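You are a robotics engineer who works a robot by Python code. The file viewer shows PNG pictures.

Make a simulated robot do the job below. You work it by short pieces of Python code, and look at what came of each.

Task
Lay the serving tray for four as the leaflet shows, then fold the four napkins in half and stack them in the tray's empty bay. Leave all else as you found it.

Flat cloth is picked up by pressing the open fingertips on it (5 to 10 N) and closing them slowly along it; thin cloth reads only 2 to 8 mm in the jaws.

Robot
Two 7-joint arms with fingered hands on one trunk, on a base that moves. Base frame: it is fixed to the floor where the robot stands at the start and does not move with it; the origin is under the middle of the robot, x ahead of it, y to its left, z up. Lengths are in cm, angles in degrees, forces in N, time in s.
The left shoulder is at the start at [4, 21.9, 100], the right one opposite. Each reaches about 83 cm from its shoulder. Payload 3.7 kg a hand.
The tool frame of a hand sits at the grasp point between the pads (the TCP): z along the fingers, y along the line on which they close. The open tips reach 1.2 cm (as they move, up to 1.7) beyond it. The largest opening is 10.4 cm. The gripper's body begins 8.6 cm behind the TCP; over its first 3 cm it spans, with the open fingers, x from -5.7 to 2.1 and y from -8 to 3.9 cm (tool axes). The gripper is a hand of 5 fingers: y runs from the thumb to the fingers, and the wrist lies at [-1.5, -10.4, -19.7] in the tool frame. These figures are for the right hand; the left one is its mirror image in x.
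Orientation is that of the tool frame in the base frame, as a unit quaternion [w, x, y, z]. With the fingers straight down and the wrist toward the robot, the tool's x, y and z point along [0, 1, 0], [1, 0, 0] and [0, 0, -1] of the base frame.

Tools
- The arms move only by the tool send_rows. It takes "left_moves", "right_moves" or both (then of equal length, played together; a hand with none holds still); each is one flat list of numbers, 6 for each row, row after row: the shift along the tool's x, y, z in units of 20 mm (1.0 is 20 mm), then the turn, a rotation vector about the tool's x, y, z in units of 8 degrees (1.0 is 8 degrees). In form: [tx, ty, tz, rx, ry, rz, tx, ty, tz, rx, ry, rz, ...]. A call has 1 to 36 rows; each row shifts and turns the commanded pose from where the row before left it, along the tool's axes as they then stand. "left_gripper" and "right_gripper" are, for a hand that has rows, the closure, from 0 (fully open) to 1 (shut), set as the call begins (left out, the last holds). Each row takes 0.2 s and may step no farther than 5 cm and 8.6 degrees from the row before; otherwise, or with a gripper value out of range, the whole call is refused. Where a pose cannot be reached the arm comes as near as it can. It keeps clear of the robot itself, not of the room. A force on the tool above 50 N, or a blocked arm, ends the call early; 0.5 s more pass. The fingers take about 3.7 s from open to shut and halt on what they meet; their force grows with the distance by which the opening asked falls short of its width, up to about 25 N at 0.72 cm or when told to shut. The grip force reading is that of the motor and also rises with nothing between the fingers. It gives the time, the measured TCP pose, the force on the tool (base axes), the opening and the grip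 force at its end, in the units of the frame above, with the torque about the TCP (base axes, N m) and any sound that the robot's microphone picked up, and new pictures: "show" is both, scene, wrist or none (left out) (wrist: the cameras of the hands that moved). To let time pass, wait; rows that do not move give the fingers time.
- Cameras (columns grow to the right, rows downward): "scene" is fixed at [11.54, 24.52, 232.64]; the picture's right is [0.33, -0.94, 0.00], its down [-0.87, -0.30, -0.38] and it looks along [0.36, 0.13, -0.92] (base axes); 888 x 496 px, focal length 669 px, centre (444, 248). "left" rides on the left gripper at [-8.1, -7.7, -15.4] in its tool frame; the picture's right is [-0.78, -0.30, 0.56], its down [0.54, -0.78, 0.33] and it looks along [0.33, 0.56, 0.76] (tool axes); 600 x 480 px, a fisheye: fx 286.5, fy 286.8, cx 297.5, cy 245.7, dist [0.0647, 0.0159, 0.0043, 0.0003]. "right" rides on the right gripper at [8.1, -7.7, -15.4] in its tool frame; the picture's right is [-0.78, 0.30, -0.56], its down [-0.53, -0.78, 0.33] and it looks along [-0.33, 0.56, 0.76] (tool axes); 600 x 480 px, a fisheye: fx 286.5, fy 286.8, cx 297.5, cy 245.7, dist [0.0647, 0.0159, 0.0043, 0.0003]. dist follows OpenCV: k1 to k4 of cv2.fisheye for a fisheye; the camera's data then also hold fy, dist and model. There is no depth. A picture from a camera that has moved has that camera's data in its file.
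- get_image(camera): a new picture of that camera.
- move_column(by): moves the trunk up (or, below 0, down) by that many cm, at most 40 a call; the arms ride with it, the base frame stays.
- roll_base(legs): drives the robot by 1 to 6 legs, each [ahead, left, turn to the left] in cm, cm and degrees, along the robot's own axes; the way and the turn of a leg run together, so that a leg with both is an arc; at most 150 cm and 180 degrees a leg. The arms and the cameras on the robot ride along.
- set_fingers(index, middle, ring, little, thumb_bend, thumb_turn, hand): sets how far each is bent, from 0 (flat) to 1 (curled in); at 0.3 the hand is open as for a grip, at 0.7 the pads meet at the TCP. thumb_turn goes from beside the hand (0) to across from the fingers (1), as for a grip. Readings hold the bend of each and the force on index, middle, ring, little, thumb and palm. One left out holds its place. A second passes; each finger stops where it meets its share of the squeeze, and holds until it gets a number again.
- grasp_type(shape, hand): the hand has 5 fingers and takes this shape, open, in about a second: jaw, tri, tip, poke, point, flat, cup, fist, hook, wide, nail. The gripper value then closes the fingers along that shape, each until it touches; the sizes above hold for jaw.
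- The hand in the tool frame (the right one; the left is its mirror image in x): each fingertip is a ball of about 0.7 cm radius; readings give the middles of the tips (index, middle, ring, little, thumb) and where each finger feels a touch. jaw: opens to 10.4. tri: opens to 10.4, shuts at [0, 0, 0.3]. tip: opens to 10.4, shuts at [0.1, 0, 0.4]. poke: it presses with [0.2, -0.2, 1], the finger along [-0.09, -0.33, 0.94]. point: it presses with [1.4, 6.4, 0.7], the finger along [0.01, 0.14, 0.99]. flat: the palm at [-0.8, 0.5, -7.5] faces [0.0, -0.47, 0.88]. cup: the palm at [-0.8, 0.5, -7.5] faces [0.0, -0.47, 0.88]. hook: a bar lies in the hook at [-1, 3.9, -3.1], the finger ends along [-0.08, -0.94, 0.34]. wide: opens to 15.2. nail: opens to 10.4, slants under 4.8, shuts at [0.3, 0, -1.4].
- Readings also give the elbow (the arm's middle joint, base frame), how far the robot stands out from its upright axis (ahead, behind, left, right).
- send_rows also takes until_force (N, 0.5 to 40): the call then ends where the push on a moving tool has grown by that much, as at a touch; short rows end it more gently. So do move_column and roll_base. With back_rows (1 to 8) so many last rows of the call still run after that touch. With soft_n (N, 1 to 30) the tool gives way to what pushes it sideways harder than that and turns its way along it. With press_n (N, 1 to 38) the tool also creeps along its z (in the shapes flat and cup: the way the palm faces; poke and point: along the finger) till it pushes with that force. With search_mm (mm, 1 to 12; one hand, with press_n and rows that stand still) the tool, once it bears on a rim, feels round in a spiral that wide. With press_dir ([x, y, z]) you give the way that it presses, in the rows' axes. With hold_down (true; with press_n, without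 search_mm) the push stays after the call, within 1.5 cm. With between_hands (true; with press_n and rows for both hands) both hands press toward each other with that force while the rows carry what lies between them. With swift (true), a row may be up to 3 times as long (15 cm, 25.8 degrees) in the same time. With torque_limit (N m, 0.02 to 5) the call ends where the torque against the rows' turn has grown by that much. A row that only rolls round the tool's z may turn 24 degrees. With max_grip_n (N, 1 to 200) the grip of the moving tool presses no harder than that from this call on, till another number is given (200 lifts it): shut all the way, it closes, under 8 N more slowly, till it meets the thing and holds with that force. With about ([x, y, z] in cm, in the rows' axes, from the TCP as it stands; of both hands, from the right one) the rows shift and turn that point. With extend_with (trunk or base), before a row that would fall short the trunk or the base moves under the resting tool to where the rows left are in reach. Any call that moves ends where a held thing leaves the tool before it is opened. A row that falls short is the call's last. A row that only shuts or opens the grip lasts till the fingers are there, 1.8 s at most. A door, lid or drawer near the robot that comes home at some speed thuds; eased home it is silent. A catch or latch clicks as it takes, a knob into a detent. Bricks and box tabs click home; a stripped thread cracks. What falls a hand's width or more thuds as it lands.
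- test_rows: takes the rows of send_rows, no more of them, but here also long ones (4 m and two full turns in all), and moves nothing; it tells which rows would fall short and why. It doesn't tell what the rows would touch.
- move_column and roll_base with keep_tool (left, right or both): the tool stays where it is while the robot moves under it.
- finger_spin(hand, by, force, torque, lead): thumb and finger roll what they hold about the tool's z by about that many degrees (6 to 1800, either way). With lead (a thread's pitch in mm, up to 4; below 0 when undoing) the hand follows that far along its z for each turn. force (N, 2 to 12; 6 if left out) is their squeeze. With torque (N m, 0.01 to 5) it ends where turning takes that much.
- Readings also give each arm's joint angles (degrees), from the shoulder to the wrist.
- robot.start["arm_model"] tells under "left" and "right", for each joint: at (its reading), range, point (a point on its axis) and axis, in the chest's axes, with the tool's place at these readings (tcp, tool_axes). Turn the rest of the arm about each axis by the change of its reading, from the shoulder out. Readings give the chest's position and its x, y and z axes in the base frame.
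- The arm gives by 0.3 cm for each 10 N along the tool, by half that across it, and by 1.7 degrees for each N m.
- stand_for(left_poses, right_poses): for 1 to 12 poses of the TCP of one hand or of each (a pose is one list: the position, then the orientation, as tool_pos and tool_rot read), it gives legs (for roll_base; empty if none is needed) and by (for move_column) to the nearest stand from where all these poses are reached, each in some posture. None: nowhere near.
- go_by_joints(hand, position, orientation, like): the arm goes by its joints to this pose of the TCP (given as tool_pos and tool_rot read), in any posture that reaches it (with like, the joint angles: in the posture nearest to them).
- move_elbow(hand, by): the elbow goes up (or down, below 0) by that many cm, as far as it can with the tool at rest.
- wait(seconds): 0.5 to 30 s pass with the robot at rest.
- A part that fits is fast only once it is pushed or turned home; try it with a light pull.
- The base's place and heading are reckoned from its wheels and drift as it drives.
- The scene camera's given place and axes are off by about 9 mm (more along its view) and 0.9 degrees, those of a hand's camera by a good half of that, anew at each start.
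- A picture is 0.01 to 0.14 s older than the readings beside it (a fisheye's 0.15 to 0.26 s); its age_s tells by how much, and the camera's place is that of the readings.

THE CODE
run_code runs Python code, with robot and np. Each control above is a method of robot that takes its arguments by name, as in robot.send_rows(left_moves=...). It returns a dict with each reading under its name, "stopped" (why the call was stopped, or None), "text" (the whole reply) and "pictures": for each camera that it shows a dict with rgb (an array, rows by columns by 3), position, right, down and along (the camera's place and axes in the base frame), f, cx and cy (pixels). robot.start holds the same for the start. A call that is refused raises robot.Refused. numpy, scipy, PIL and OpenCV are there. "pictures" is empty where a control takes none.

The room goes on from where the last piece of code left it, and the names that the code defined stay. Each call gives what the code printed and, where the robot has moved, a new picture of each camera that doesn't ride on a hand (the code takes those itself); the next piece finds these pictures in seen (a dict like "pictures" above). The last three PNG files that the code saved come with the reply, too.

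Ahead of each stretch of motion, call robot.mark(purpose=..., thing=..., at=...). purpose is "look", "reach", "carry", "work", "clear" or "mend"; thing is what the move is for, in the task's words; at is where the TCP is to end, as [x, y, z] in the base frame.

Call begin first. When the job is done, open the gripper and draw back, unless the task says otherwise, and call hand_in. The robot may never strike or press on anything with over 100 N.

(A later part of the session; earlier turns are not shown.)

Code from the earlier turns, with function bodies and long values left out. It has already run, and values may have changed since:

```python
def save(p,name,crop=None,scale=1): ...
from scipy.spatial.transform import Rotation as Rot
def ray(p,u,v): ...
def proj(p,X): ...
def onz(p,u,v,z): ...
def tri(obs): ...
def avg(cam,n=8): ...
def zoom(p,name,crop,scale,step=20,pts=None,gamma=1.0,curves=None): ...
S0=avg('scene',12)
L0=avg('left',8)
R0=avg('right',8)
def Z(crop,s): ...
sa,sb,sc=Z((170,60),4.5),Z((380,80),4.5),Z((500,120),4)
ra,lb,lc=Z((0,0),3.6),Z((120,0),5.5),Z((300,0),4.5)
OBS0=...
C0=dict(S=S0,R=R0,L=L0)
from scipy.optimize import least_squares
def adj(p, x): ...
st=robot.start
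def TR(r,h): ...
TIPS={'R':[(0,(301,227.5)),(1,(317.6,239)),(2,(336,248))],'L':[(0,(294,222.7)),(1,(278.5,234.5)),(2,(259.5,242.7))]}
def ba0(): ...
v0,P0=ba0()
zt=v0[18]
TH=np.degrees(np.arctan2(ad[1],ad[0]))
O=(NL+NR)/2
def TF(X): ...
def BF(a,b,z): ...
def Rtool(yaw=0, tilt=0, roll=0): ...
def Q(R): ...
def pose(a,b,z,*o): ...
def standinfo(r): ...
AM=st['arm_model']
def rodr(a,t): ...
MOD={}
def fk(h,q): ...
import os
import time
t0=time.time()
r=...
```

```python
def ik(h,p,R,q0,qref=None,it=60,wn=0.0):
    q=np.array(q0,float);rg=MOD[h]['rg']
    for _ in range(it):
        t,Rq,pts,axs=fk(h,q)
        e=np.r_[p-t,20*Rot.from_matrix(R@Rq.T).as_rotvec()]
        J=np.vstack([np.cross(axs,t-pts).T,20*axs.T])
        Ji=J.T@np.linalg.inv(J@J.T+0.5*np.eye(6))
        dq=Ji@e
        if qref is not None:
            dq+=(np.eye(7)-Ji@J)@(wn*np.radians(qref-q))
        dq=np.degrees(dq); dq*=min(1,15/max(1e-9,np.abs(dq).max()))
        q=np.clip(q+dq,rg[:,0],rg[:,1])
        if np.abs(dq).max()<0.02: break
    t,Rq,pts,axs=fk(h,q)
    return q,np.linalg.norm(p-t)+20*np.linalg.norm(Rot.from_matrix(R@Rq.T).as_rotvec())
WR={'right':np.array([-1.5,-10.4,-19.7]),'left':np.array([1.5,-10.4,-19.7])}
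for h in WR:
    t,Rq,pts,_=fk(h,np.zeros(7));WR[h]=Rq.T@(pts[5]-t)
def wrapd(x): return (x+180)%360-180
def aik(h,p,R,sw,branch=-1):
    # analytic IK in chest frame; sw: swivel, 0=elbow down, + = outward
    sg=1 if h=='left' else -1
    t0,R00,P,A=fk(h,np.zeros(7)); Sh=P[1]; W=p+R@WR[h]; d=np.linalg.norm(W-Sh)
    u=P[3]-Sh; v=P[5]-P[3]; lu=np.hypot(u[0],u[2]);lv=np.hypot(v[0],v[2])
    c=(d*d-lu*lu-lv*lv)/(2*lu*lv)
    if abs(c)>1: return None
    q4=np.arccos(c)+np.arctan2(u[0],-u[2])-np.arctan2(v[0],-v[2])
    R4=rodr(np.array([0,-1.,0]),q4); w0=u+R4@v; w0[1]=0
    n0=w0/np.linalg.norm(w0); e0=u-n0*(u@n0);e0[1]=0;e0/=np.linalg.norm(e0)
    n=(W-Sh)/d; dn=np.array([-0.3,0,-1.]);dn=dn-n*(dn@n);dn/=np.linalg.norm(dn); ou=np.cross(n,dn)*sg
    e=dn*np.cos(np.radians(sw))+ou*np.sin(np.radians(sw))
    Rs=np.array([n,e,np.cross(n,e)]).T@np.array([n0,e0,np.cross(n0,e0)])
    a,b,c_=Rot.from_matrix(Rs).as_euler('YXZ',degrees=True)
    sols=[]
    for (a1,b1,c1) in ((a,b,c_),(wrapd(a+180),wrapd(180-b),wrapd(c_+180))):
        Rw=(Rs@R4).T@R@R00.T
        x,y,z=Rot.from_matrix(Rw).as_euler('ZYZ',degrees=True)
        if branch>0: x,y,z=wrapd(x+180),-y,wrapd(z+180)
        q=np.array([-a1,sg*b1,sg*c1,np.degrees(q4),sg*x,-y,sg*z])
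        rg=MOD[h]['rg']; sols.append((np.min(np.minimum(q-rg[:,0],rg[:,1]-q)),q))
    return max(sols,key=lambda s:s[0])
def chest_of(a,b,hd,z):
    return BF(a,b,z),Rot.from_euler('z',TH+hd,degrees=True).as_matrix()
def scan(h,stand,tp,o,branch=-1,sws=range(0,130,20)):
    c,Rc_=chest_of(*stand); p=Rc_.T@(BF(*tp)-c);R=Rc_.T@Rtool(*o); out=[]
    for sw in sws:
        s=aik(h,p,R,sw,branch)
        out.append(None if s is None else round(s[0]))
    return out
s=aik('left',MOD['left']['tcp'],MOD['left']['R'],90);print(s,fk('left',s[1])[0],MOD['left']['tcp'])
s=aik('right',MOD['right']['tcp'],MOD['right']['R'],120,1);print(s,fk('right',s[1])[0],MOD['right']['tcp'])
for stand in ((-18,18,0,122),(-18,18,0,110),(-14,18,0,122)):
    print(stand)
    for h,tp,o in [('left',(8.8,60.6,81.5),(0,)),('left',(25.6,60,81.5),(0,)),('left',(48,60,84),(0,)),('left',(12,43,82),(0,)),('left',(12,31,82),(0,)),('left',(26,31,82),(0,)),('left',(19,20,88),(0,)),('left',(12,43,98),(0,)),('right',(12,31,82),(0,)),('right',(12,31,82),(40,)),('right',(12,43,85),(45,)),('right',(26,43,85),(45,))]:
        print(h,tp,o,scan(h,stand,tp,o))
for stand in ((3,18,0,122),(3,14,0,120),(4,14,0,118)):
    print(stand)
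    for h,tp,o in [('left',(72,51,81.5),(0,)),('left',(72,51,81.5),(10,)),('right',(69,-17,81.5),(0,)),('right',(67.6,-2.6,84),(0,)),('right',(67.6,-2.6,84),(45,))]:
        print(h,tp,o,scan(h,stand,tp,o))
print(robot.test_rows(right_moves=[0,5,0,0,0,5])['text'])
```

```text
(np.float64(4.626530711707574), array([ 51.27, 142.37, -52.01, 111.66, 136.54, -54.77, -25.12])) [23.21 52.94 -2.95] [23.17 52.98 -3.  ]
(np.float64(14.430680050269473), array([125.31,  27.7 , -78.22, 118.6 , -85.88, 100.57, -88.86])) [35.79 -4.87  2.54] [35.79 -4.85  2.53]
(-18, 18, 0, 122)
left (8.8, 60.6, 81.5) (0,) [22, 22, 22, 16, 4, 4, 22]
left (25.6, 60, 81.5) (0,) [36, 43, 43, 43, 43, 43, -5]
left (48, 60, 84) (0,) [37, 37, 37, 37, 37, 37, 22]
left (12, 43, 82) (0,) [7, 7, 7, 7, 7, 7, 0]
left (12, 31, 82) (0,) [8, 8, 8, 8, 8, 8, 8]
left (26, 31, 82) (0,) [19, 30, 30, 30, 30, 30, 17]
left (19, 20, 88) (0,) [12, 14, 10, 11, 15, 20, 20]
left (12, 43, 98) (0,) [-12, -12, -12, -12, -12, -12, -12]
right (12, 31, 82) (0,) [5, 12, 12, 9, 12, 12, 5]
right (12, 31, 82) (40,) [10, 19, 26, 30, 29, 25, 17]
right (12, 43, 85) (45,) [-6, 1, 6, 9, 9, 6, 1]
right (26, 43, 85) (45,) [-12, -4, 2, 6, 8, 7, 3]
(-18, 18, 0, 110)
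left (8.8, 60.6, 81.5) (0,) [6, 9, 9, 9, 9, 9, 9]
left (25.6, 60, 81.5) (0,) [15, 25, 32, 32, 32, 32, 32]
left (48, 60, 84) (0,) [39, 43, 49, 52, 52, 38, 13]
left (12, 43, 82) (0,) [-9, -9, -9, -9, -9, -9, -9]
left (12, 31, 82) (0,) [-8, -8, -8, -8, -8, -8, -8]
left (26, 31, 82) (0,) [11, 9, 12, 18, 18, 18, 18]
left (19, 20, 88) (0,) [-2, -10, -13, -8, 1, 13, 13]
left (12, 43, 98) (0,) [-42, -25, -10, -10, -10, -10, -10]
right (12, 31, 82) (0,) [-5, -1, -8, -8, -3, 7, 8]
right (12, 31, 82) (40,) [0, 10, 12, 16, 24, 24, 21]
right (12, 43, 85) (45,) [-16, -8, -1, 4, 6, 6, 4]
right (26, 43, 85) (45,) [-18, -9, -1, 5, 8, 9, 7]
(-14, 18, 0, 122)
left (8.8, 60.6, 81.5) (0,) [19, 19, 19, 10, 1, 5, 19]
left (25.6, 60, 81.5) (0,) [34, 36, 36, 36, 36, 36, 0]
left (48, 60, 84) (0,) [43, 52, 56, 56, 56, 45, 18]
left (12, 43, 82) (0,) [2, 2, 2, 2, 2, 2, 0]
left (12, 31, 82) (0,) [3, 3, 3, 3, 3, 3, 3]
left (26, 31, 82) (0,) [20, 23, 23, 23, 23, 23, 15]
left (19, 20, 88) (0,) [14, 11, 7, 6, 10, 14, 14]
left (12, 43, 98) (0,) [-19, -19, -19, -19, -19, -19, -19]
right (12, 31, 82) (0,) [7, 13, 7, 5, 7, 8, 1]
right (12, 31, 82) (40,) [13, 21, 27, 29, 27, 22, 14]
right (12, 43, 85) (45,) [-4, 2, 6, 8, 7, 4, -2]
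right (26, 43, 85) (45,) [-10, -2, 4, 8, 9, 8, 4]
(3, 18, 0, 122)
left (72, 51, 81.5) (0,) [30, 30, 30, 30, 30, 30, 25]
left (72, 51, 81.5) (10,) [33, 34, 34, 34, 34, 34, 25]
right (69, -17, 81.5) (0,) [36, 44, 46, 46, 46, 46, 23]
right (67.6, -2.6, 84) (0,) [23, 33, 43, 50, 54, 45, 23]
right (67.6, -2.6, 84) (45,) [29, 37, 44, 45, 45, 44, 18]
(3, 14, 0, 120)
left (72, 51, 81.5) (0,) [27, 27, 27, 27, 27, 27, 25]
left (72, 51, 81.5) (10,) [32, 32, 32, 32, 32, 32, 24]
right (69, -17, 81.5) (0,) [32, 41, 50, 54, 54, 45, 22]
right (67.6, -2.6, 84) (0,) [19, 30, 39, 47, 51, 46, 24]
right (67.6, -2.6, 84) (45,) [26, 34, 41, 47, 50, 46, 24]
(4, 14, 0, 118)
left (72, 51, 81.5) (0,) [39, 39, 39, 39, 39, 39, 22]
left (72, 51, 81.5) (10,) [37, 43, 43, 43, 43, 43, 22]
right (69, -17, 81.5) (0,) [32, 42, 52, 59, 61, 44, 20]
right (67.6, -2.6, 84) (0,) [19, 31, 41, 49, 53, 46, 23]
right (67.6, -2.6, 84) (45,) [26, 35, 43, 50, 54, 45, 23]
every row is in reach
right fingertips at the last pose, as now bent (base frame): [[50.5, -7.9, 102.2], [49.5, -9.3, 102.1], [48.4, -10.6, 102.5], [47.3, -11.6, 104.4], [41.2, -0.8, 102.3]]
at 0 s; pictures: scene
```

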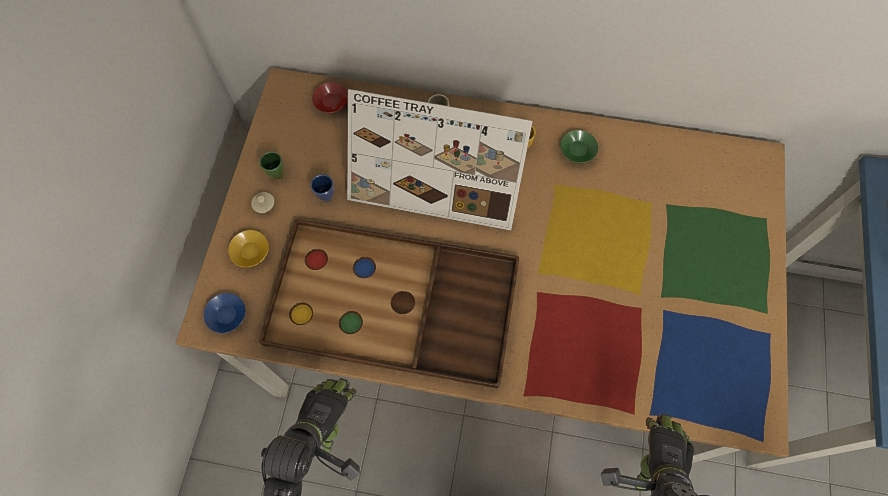

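```python
LAST=dict(st)
def upd(r):
    LAST.update({k:v for k,v in r.items() if k not in('pictures',)}); return r
def cur(h): return TR(LAST,h)
def ypr(R):
    R0_=np.array([[0,1,0],[1,0,0],[0,0,-1]],float).T
    e=Rot.from_matrix(R@R0_.T).as_euler('ZYX',degrees=True); return np.array([wrapd(e[0]-TH),-e[1],e[2]])
def rep(r=None,hs=('left','right')):
    r=r or LAST
    print('t',r.get('time'),'stopped',r.get('stopped'),'base',LAST['robot x, y, heading'],'chest',TF(LAST['chest position']),[ (k,r[k]) for k in r if 'sound' in k or 'heard' in k])
    for h in hs:
        p,R=cur(h); print(' ',h,TF(p),ypr(R),'F',LAST[h+'_wrist_force'],'open',LAST[h+'_opening'],'gf',LAST[h+'_grasp_force'],'ff',LAST[h+'_finger forces'],'q',LAST[h+'_joint angles'],'elb',TF(LAST[h+'_elbow']))
def leg_to(a,b,hd,arc=True):
    x,y,h=LAST['robot x, y, heading']; d=BF(a,b,0)[:2]-[x,y]; c,s=np.cos(np.radians(h)),np.sin(np.radians(h))
    d=np.array([c*d[0]+s*d[1],-s*d[0]+c*d[1]]); t=wrapd(TH+hd-h); th=np.radians(t)
    if arc and abs(th)>1e-4:
        V=np.array([[np.sin(th),-(1-np.cos(th))],[1-np.cos(th),np.sin(th)]])/th; d=np.linalg.solve(V,d)
    return [float(d[0]),float(d[1]),float(t)]
def mark(p,t,at): robot.mark(purpose=p,thing=t,at=[float(x) for x in BF(*at)])
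mark('reach','blue saucer',(8.8,60.6,81))
r=upd(robot.move_column(by=22)); rep(r)
lg=leg_to(-25,20,0);print(lg)
r=upd(robot.roll_base(legs=[lg])); rep(r); print(r['text'])
S1=avg('scene',6);L1=avg('left',6);R1=avg('right',6); ST1=dict(LAST)
save(L1,'a.png',scale=2);save(R1,'b.png',scale=2)
```

```text
t 3.2 stopped None base [0.1, 0.01, -0.1] chest [-42.81 -23.96 121.93] []
  left [-12.12  25.14 118.62] [-7.87 -0.08 -0.08] F [0.1, -0.1, -0.1] open 10.36 gf 0.1 ff [0.0, 0.1, 0.0, 0.1, 0.0, 0.1] q [91.3, 122.4, -57.0, 111.8, 107.3, -85.0, -5.5] elb [-46.99  26.62 122.7 ]
  right [ -8.15 -33.87 124.3 ] [-8.68 -0.08 -0.41] F [-0.1, -0.1, -0.2] open 10.36 gf 0.0 ff [0.0, 0.0, 0.0, 0.1, 0.0, 0.0] q [129.0, 28.2, -82.4, 118.8, -84.2, 96.9, -89.1] elb [-22.07 -62.86 140.39]
[14.409736782814285, 45.43147373387837, 8.615349298877533]
t 7.0 stopped None base [10.92, 45.62, 8.5] chest [-25.22  19.82 121.95] []
  left [ -2.01  72.85 118.66] [ 0.41 -0.01 -0.16] F [0.0, 0.0, 0.1] open 10.36 gf 0.0 ff [0.1, 0.1, 0.0, 0.1, 0.0, 0.0] q [91.3, 122.3, -56.8, 111.7, 107.3, -85.0, -5.4] elb [-36.67  69.14 122.7 ]
  right [ 10.47  15.   124.39] [-0.24 -0.11 -0.4 ] F [-0.1, -0.3, -0.1] open 10.36 gf 0.1 ff [0.0, 0.0, 0.0, 0.0, 0.1, 0.0] q [129.0, 28.3, -82.3, 118.7, -84.1, 97.0, -89.2] elb [  0.87 -15.68 140.39]
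time: 7.0
left_tool_pos: [26.04, 102.0, 118.66]
left_tool_rot: [0.001, 0.65, 0.76, -0.001]
left_wrist_force: [0.0, 0.0, 0.1]
left_torque: [-0.01, -0.01, -0.02]
left_opening: 10.36
left_grasp_force: 0.0
left_shape: jaw
left_bend: [0.3, 0.3, 0.3, 0.3, 0.3, 0.97]
left_finger forces: [0.1, 0.1, 0.0, 0.1, 0.0, 0.0]
left_fingertips: [[-0.61, 5.78, 0.31], [1.13, 5.93, 0.44], [2.77, 6.04, -0.04], [4.36, 5.63, -1.91], [-0.02, -5.89, 0.23]]
left_joint angles: [91.3, 122.3, -56.8, 111.7, 107.3, -85.0, -5.4]
left_elbow: [-7.69, 93.2, 122.7]
right_tool_pos: [46.95, 46.64, 124.39]
right_tool_rot: [0.002, 0.654, 0.756, -0.003]
right_wrist_force: [-0.1, -0.3, -0.1]
right_torque: [0.06, -0.02, 0.02]
right_opening: 10.36
right_grasp_force: 0.1
right_shape: jaw
right_bend: [0.3, 0.3, 0.3, 0.3, 0.3, 0.97]
right_finger forces: [0.0, 0.0, 0.0, 0.0, 0.1, 0.0]
right_fingertips: [[0.62, 5.77, 0.34], [-1.08, 5.91, 0.42], [-2.77, 5.85, -0.03], [-4.26, 5.63, -1.86], [-0.1, -5.95, 0.11]]
right_joint angles: [129.0, 28.3, -82.3, 118.7, -84.1, 97.0, -89.2]
right_elbow: [41.99, 14.88, 140.39]
trunk travel left (down, up): [-45.7, 1.5]
robot x, y, heading: [10.92, 45.62, 8.5]
stands out: [43.0, 30.0, 60.0, 41.0]
chest position: [10.94, 46.12, 121.95]
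chest axes: [[0.9893, 0.1458, -0.0004], [-0.1458, 0.9893, -0.0022], [0.0001, 0.0023, 1.0]]
at 7 s; pictures: scene, a.png, b.png
```

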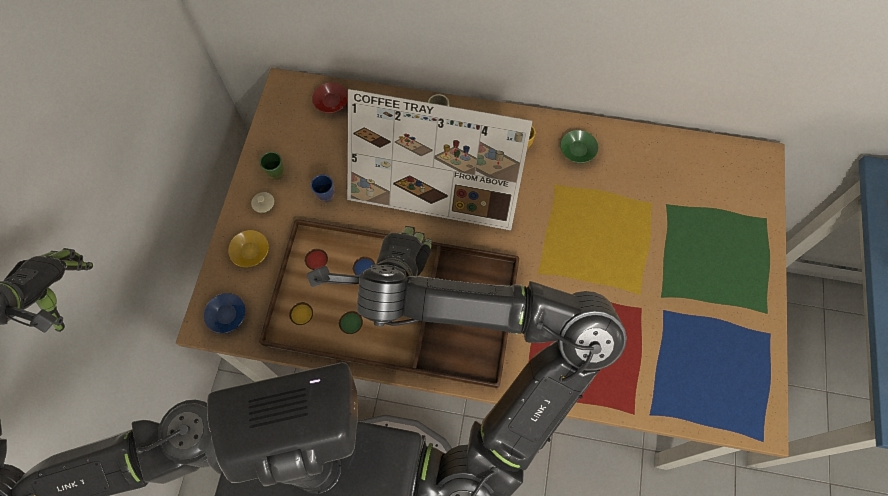

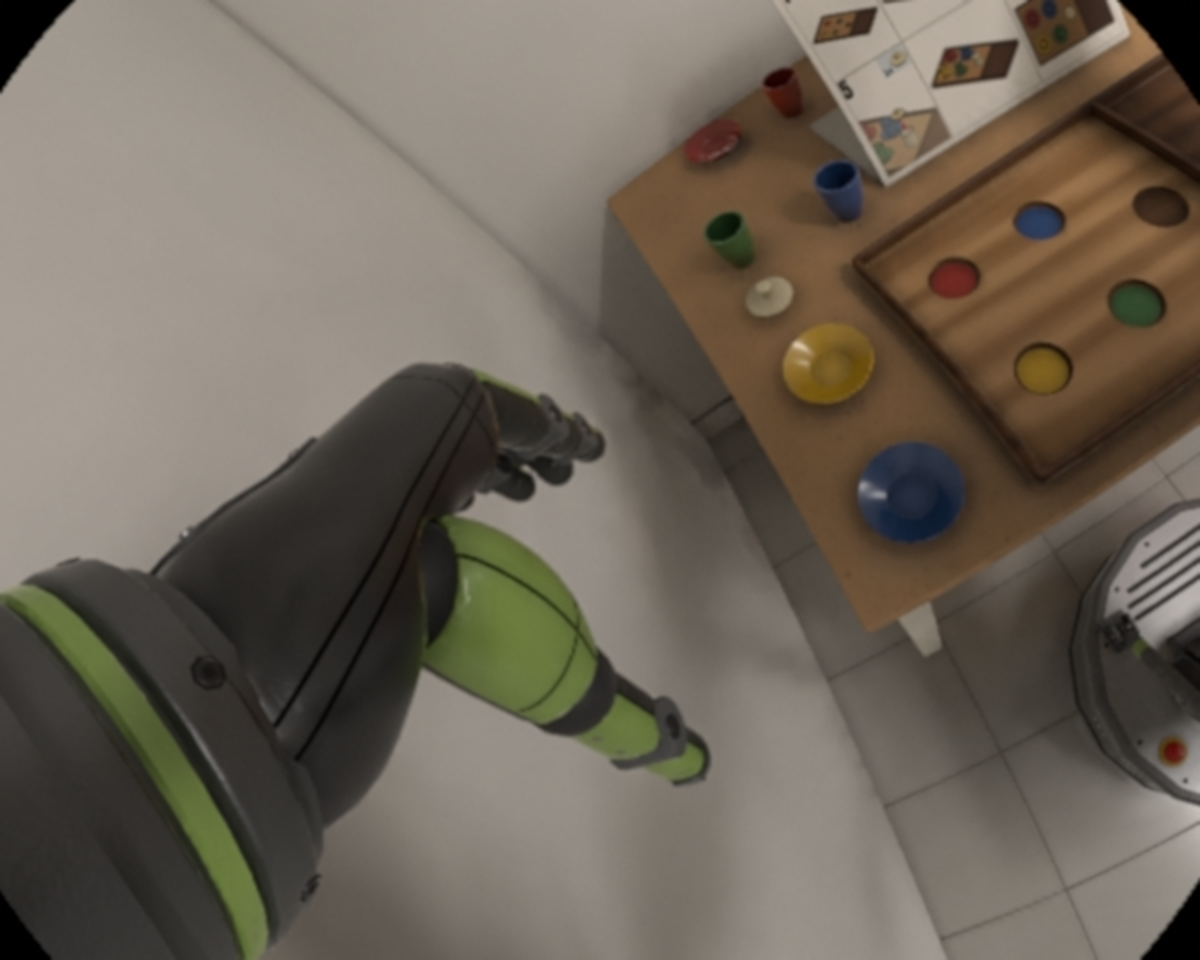

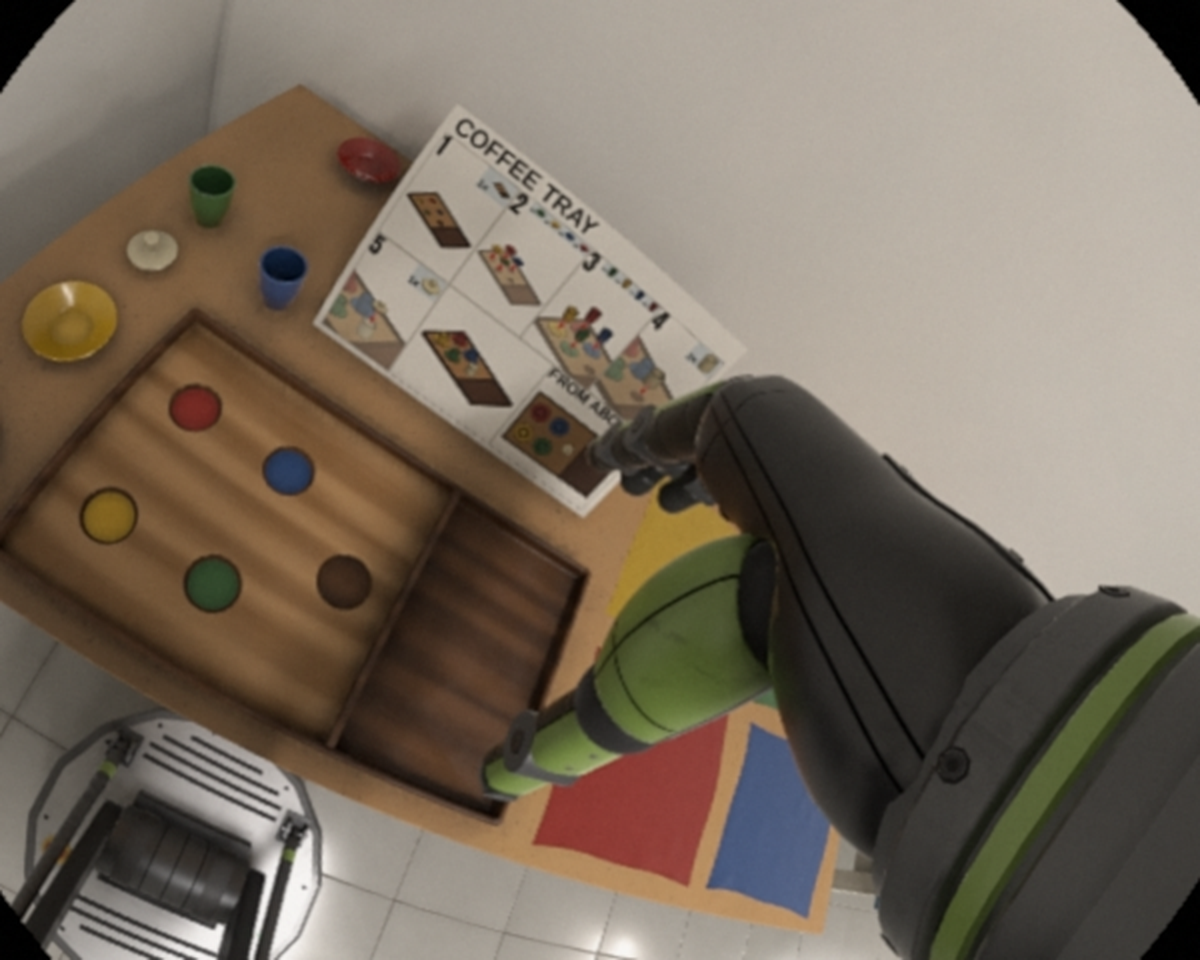

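```python
zoom(L1,'a.png',(290,20,600,330),4.5,gamma=0.8)
zoom(R1,'b.png',(0,30,260,320),5,gamma=0.8)
zoom(R1,'c.png',(150,200,440,480),4.5,gamma=0.8)
```

```text
at 7 s; pictures: a.png, b.png, c.png
```

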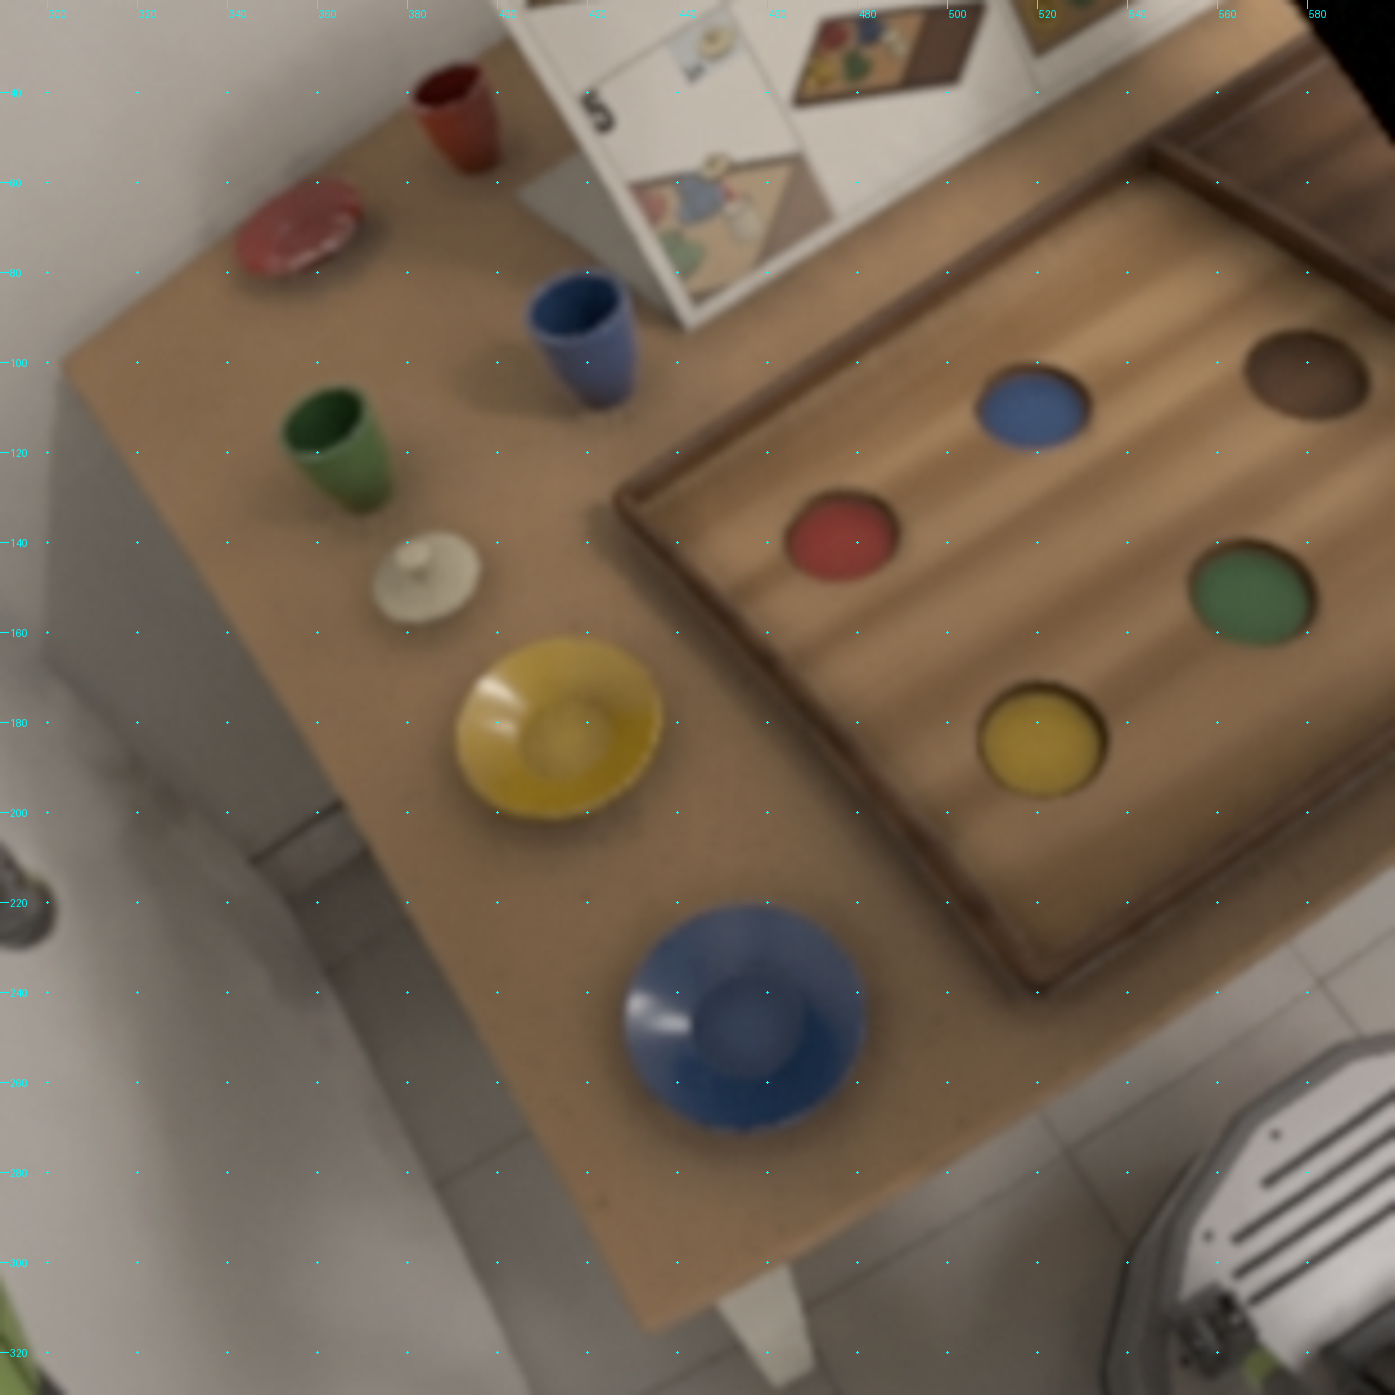

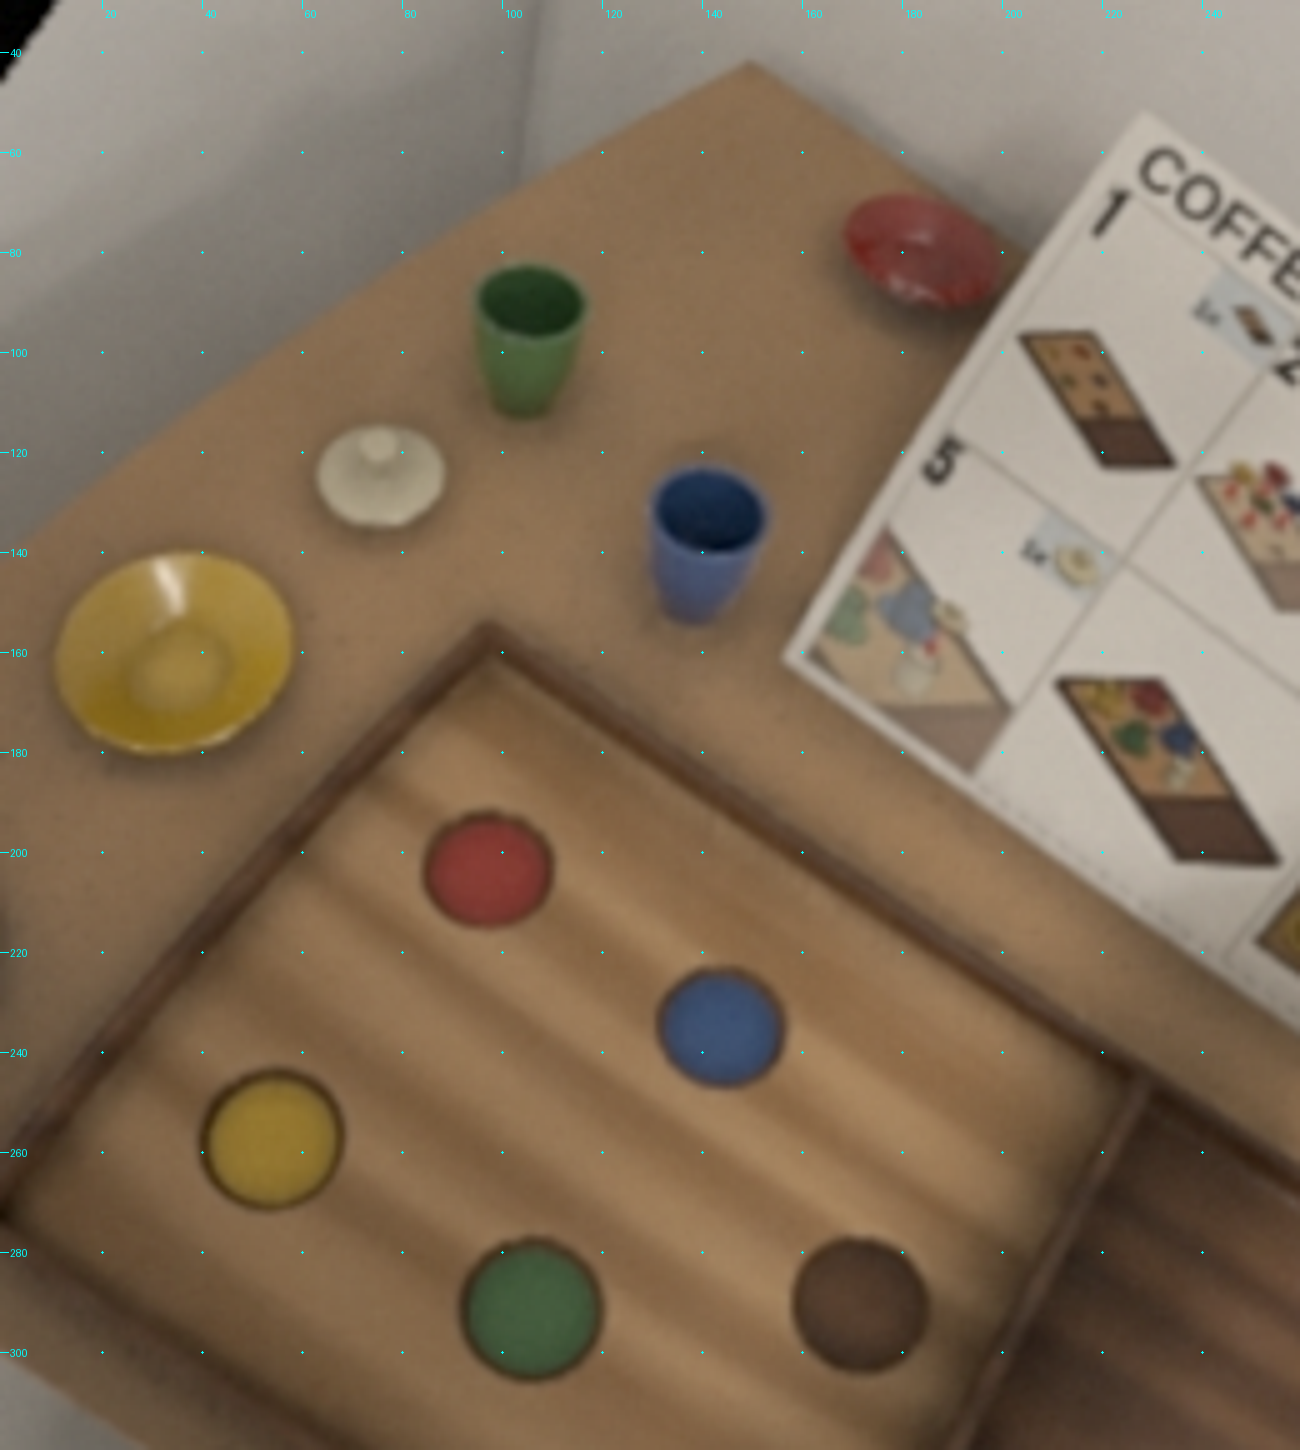

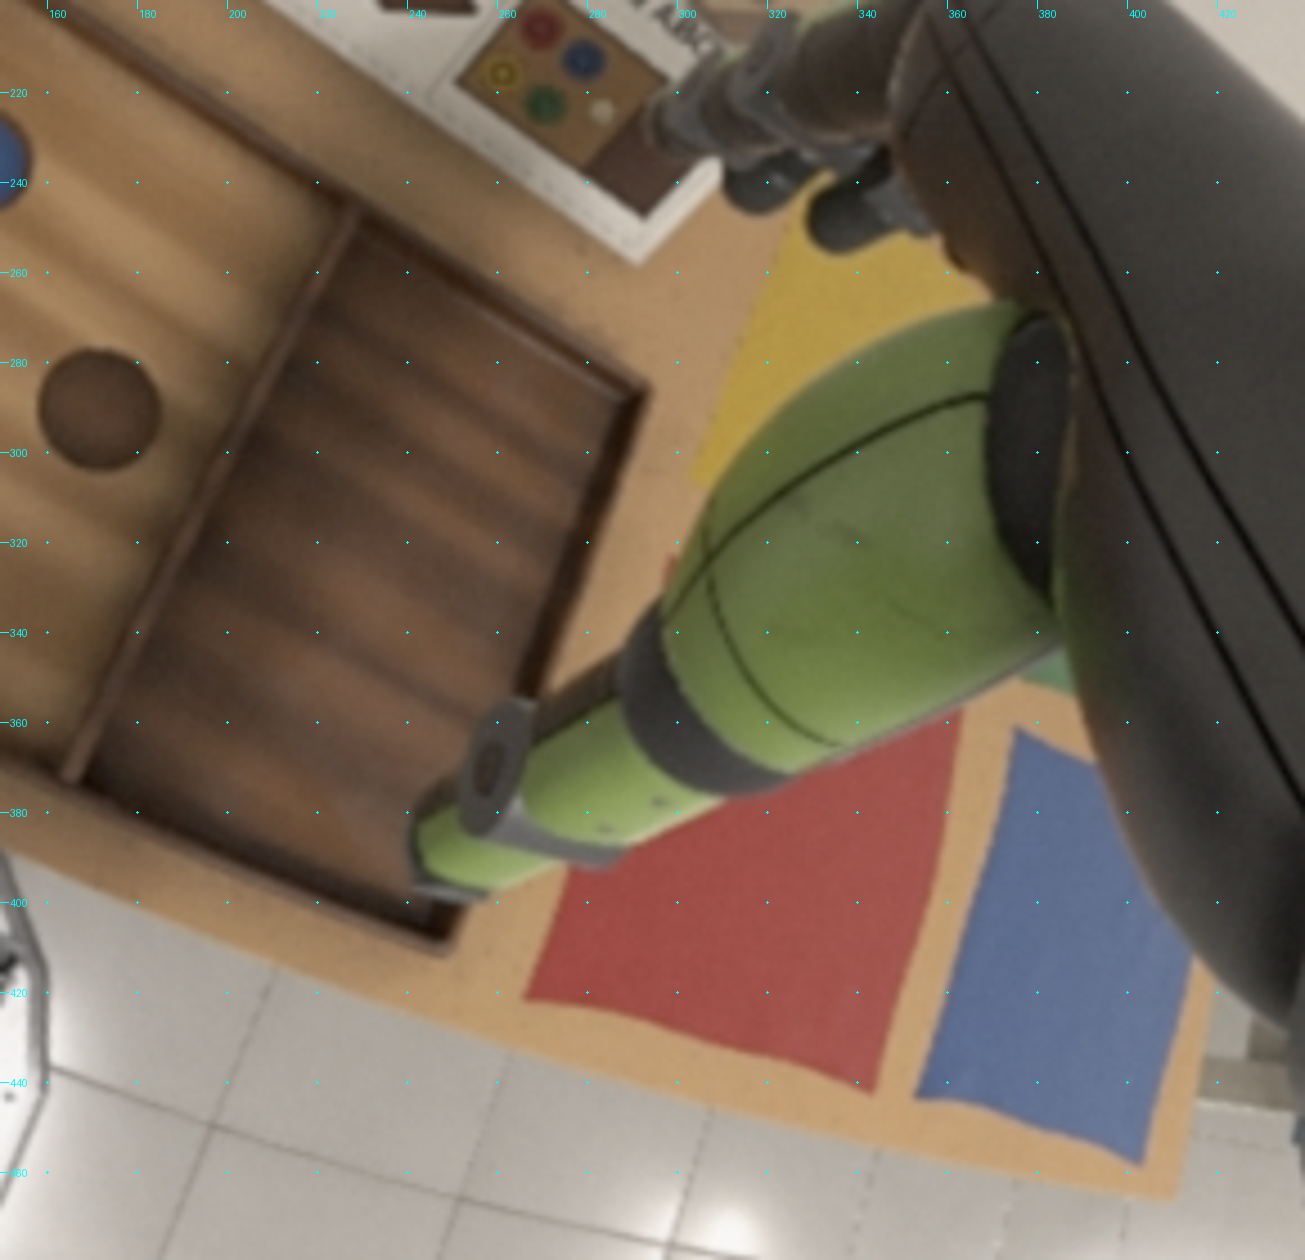

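```python
from scipy.ndimage import map_coordinates, gaussian_filter1d
O0,TH0=O.copy(),TH
def tocam(p,Ok,THk):
    # picture's camera data expressed in the table frame
    Rz=Rot.from_euler('z',-THk,degrees=True).as_matrix(); q=dict(p)
    q['position']=Rz@(np.array(p['position'])-Ok)
    for k in('right','down','along'): q[k]=Rz@np.array(p[k])
    return q
IM={}   # name -> dict(p, cam, stand, pts, circ)
def addim(n,p,cam,stand): IM[n]=dict(p=p,cam=cam,stand=stand,pts={},circ={})
PAR={'cS':v0[:6].copy(),'cR':v0[6:12].copy(),'cL':v0[12:18].copy(),'st0':np.r_[O0[:2],TH0],'st1':np.r_[O0[:2],TH0],'zt':np.array([zt])}
def camof(n,P=None):
    P=P or PAR; im=IM[n]; s=P['st%d'%im['stand']]
    x=P['c'+im['cam']]+(P.get('e'+n,0) if im['cam']!='S' else 0)
    return tocam(adj(im['p'],x),np.r_[s[:2],0],s[2])
def livecam(p,cam):
    return tocam(adj(p,PAR['c'+cam]),O,TH)
def circ(c,r,n=48,a0=0,a1=360):
    t=np.radians(np.linspace(a0,a1,n,endpoint=(a1-a0<360))); return np.array(c)+r*np.stack([np.cos(t),np.sin(t),0*t],1)
def edges(cam,c,r,mode='col',w=0.3,n=48,arc=(0,360),iters=3,fixr=False):
    img=np.asarray(cam['rgb'],float); c=np.array(c,float)
    for it in range(iters):
        rs=np.linspace(r*(1-w),r*(1+w),41); UV=np.array([proj(cam,circ(c,x,n,*arc)) for x in rs])
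        v=np.stack([map_coordinates(img[...,k],[UV[...,1],UV[...,0]],order=3 if 0 else 1,mode='nearest') for k in range(3)],-1)
        sp=np.median(np.linalg.norm(UV[1]-UV[0],axis=1))
        v=gaussian_filter1d(v,max(0.6/sp,0.8),axis=0); g=np.gradient(v,axis=0)
        if mode=='well': s=g[...,0]+g[...,1]
        elif mode=='chroma':
            ch=v/(v.sum(-1,keepdims=True)+20); s=np.linalg.norm(np.gradient(ch,axis=0),axis=-1)
        else: s=np.linalg.norm(g,axis=-1)
        s[:2]=0;s[-2:]=0
        i=s.argmax(0); i=np.clip(i,1,39); j=np.arange(n); a,b_,d=s[i-1,j],s[i,j],s[i+1,j]
        off=np.clip(0.5*(a-d)/(a-2*b_+d-1e-9),-.5,.5); rr=rs[i]+off*(rs[1]-rs[0])
        X=c+(circ(c,1,n,*arc)-c)*rr[:,None]
        ok=(UV[20,:,0]>2)&(UV[20,:,0]<img.shape[1]-3)&(UV[20,:,1]>2)&(UV[20,:,1]<img.shape[0]-3)
        f=lambda x:np.hypot(X[ok,0]-x[0],X[ok,1]-x[1])-(r if fixr else x[2])
        so=least_squares(f,[c[0],c[1],r],loss='cauchy',f_scale=0.06); c[:2]=so.x[:2]
        if not fixr: r=so.x[2]
        good=np.abs(so.fun)<0.15; w=max(w*0.6,0.08)
    return proj(cam,X[ok][good]),c,r,good.mean()
def rays(p,UV):
    UV=np.atleast_2d(UV)
    if p.get('model')=='fisheye':
        x=(UV[:,0]-p['cx'])/p['f']; y=(UV[:,1]-p['cy'])/p['fy']; td=np.hypot(x,y)+1e-9; th=td.copy(); k=p['dist']
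        for _ in range(15): th=td/(1+k[0]*th**2+k[1]*th**4+k[2]*th**6+k[3]*th**8)
        return np.stack([np.sin(th)*x/td,np.sin(th)*y/td,np.cos(th)],1)
    d=np.stack([(UV[:,0]-p['cx'])/p['f'],(UV[:,1]-p['cy'])/p['f'],np.ones(len(UV))],1); return d/np.linalg.norm(d,axis=1)[:,None]
def addcirc(n,k,uv=None,mode='col',**kw):
    cam=camof(n); c=PAR['C'+k]; c0=c[:3] if uv is None else onz(cam,*uv,c[2])
    UV,cc,r,g=edges(cam,c0,c[3],mode,**kw); IM[n]['circ'][k]=(UV,rays(cam,UV)); print(n,k,cc,round(r,2),round(g,2))
def addpt(n,k,uv):
    IM[n]['pts'][k]=np.array(uv)
    if 'P'+k not in PAR: PAR['P'+k]=onz(camof(n),*uv,82)
addim('S0',S0,'S',0);addim('L0',L0,'L',0);addim('R0',R0,'R',0);addim('L1',L1,'L',1);addim('R1',R1,'R',1)
for k,o in OBS0.items():
    if k in('spotB','spotS','sauG','sauR'): continue
    PAR['P'+k]=TF(P0[k])
    for c,uv in o.items(): addpt(c+'0',k,uv)
l1,r1,r2=Z((290,20),4.5),Z((0,30),5),Z((150,200),4.5)
for k,uv in dict(tabNL=sa(28,1279),tabNR=sc(1154,1344),gNR=sc(1071,775),bFR=sc(1083,854),bNR=sc(1055,1288),trNL=sa(403,1277),trFL=sa(564,720),lfTR=sb(685,185),knob=sa(409,624)).items(): addpt('S0',k,uv)
for k,uv in dict(tabFL=l1(61,362),tabNL=l1(651,1336),lfBL=l1(690,331),trFL=l1(610,495),trNL=l1(1044,997),cupB=l1(578,305),cupG=l1(324,422),knob=l1(412,552)).items(): addpt('L1',k,uv)
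for k,uv in dict(tabFL=r1(750,60),lfBL=r1(782,659),lfTL=r1(1143,109),trFL=r1(489,619),cupB=r1(709,509),cupG=r1(531,302),knob=r1(378,443),lfBR=r2(637,265),trFR=r2(651,384),trNR=r2(446,958),rNL=r2(523,1000),rNR=r2(875,1096),bFL=r2(1015,726),bNL=r2(913,1099),bNR=r2(1142,1166),tabNR=r2(1177,1199)).items(): addpt('R1',k,uv)
CI=dict(wR=(26.2,42.9,80.6,2.7),wB=(26.2,30.8,80.6,2.7),wY=(12.1,43,80.6,2.7),wG=(12.1,30.8,80.6,2.7),wS=(19.1,19.7,80.6,2.85),sB=(8.8,60.6,81.7,4.85),sY=(25.6,59.9,81.7,4.85),sR=(72.2,51,81.7,4.85),sG=(68.9,-17,81.7,4.85),lid=(39,60.5,80.3,2.85))
for k in CI: PAR['C'+k]=np.array(CI[k],float)
for k in('wR','wB','wY','wG','wS'): addcirc('S0',k,mode='well',w=.25)
for k in('sB','sY','sG','lid'): addcirc('S0',k,mode='col',w=.15)
addcirc('S0','sR',mode='chroma',w=.15,arc=(-50,230))
for k,uv in dict(wR=l1(842,537),wB=l1(1033,407),wY=l1(1043,740),wG=l1(1252,592),wS=l1(1307,374)).items(): addcirc('L1',k,uv,mode='well',w=.25)
for k,uv in dict(sB=l1(745,1019),sY=l1(558,728),lid=l1(427,577)).items(): addcirc('L1',k,uv,w=.15)
for k,uv in dict(wR=r1(488,870),wB=r1(721,1027),wY=r1(272,1140),wG=r1(531,1310),wS=r1(861,1306)).items(): addcirc('R1',k,uv,mode='well',w=.25)
for k,uv in dict(sY=r1(174,653),lid=r1(380,475)).items(): addcirc('R1',k,uv,w=.15)
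addcirc('R1','sR',r1(922,251),mode='chroma',w=.15,arc=(-50,230))
addcirc('L1','sR',l1(299,228),mode='chroma',w=.15)
for k,uv in dict(wB=lb(716,940),wS=lb(1020,814)).items(): addcirc('L0',k,uv,mode='well',w=.25)
addcirc('R0','sG',ra(910,75),mode='chroma',w=.15)
TIPT={'R':np.array(st['right_fingertips']),'L':np.array(st['left_fingertips'])}
EXTRA=[]
def resid(P):
    r=[]
    for n,im in IM.items():
        cam=camof(n,P); Rm=np.array([cam['right'],cam['down'],cam['along']]); o=cam['position']
        if im['pts']:
            ks=list(im['pts']); uv=np.atleast_2d(proj(cam,[P['P'+k] for k in ks]))-[im['pts'][k] for k in ks]; r.append(uv.ravel()/0.7)
        for k,(UV,d) in im['circ'].items():
            c=P['C'+k]; D=d@Rm; t=(c[2]-o[2])/D[:,2]; X=o+D*t[:,None]
            r.append((np.hypot(X[:,0]-c[0],X[:,1]-c[1])-c[3])/t*cam['f']/(0.5*np.sqrt(max(len(d),8)/8)))
        if im['cam']!='S': r.append(P['e'+n]/[.2,.2,.2,.2,.2,.2])
    z=P['zt'][0]
    for k in P:
        if k[0]=='P':
            if k[1] in'rygb' and len(k)==4: r.append([(P[k][2]-z-.15)/.1])
            elif k.startswith('Ptab'): r.append([(P[k][2]-z)/.15])
        if k.startswith('st') and k!='st0':
            i=int(k[2:]); r.append((P[k]-P['st%d'%(i-1)])/[2,2,1.])
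    r.append((P['st0']-np.r_[O0[:2],TH0])*100)
    for g in(('wR','wB','wY','wG','wS'),('sB','sY','sR','sG')):
        for k in g[1:]:
            r.append([(P['C'+k][2]-P['C'+g[0]][2])/.05])
            if k!='wS': r.append([(P['C'+k][3]-P['C'+g[0]][3])/.02])
    for c,h in (('R','right'),('L','left')):
        p,R=TR(st,h); cam=adj(C0[c],P['c'+c])
        for i,uv in TIPS[c]: r.append((proj(cam,p+R@TIPT[c][i])-uv)/2.)
        r.append(P['c'+c]/.45)
    r.append(P['cS']/[.6,.6,.9,.55,.55,.55])
    for f in EXTRA: r.append(f(P))
    return np.concatenate([np.ravel(x) for x in r])
def BA(free=None,show=True):
    for n,im in IM.items():
        if im['cam']!='S': PAR.setdefault('e'+n,np.zeros(6))
    ks=[k for k in PAR if free is None or k in free]; ix=np.cumsum([0]+[len(PAR[k]) for k in ks])
    def un(v): return {**PAR,**{k:v[ix[i]:ix[i+1]] for i,k in enumerate(ks)}}
    s=least_squares(lambda v:resid(un(v)),np.concatenate([PAR[k] for k in ks]),loss='soft_l1',f_scale=1.5,max_nfev=15,x_scale='jac')
    PAR.update({k:x.copy() for k,x in un(s.x).items()}); print('cost',s.cost,len(s.fun))
    if show:
        for k in ks: print(k,PAR[k],end=' | ')
        print()
t0=time.time();BA();print(time.time()-t0)
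```

```text
S0 wR [26.2  42.95 80.6 ] 2.83 1.0
S0 wB [26.22 30.82 80.6 ] 2.82 1.0
S0 wY [12.05 42.91 80.6 ] 2.85 1.0
S0 wG [12.07 30.78 80.6 ] 2.83 1.0
S0 wS [19.13 19.71 80.6 ] 2.91 1.0
S0 sB [ 8.77 60.59 81.7 ] 4.89 1.0
S0 sY [25.59 59.8  81.7 ] 4.98 1.0
S0 sG [ 68.93 -16.95  81.7 ] 4.86 0.98
S0 lid [39.07 60.53 80.3 ] 2.96 1.0
S0 sR [72.58 51.07 81.7 ] 4.8 1.0
L1 wR [26.13 41.75 80.6 ] 2.84 1.0
L1 wB [26.08 29.62 80.6 ] 2.81 1.0
L1 wY [11.91 41.9  80.6 ] 2.89 1.0
L1 wG [11.89 29.72 80.6 ] 2.85 1.0
L1 wS [18.96 18.55 80.6 ] 2.91 1.0
L1 sB [ 8.68 59.57 81.7 ] 4.89 0.98
L1 sY [25.5  58.75 81.7 ] 4.97 1.0
L1 lid [39.17 59.07 80.3 ] 2.95 1.0
R1 wR [26.15 41.79 80.6 ] 2.81 1.0
R1 wB [26.06 29.71 80.6 ] 2.8 1.0
R1 wY [12.05 41.85 80.6 ] 2.85 1.0
R1 wG [11.95 29.82 80.6 ] 2.82 1.0
R1 wS [18.92 18.71 80.6 ] 2.89 1.0
R1 sY [25.66 58.53 81.7 ] 4.93 1.0
R1 lid [39.11 59.16 80.3 ] 2.94 1.0
R1 sR [72.05 49.18 81.7 ] 4.85 1.0
L1 sR [71.93 49.68 81.7 ] 4.83 1.0
L0 wB [26.49 30.91 80.6 ] 2.78 1.0
L0 wS [19.36 19.72 80.6 ] 2.89 1.0
R0 sG [ 68.26 -17.12  81.7 ] 4.9 1.0
cost 38.41457263433777 1697
cS [-0.57 -0.07  0.4   0.2  -0.55  0.53] | cR [ 0.69  0.12 -0.08  0.06  0.12 -0.01] | cL [-0.66  0.48  0.02 -0.19 -0.45 -0.05] | st0 [38.81 30.26  8.52] | st1 [38.77 29.65  8.26] | zt [79.7] | PrFL [ 27.69 -11.43  79.85] | PrFR [ 28.1  -36.41  79.86] | PrNR [  2.86 -36.61  79.84] | PrNL [  2.42 -11.6   79.83] | PyFL [ 57.54 -12.13  79.86] | PyFR [ 56.48 -37.06  79.86] | PyNR [ 31.53 -35.91  79.85] | PyNL [ 32.41 -11.01  79.81] | PgFL [ 56.84 -40.49  79.85] | PgFR [ 57.27 -65.37  79.85] | PgNL [ 31.53 -40.72  79.85] | PbFL [ 28.57 -41.41  79.86] | PbNL [  3.29 -39.84  79.84] | PtabFR [ 80.03 -69.99  79.7 ] | PtabFL [80.21 70.35 79.72] | PtrFR [34.98 -5.65 82.31] | PtrNR [ 3.   -5.55 82.62] | PlfBR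 [42.54 -2.98 80.19] | PlfBL [43.59 39.33 80.15] | PlfTL [ 58.88  38.99 106.31] | PcupB [43.98 45.04 86.01] | PcupG [48.11 59.47 85.95] | PtabNL [-0.29 70.11 79.67] | PtabNR [  0.1  -70.12  79.71] | PgNR [ 31.97 -65.64  79.85] | PbFR [ 27.22 -66.32  79.85] | PbNR [  2.08 -64.77  79.84] | PtrNL [ 2.84 50.08 81.57] | PtrFL [35.05 50.18 82.19] | PlfTR [74.12 -3.87 81.88] | Pknob [38.75 60.09 83.05] | CwR [26.17 42.78 80.71  2.83] | CwB [26.17 30.7  80.73  2.81] | CwY [12.03 42.79 80.68  2.84] | CwG [12.05 30.7  80.7   2.83] | CwS [19.11 19.62 80.72  2.89] | CsB [ 8.81 60.42 81.59  4.9 ] | CsY [25.62 59.67 81.61  4.93] | CsR [72.5  50.8  81.57  4.88] | CsG [ 68.84 -16.97  81.57   4.89] | Clid [38.81 60.12 80.79  2.93] | eL0 [ 0.16  0.01  0.02  0.05  0.04 -0.05] | eR0 [-0.    0.01  0.06 -0.02 -0.01  0.05] | eL1 [-0.04  0.03  0.03  0.   -0.09  0.01] | eR1 [-0.02 -0.13 -0.08  0.12 -0.02 -0.06] | 
2.213547706604004
at 7 s; pictures: none, as the robot has not moved
```

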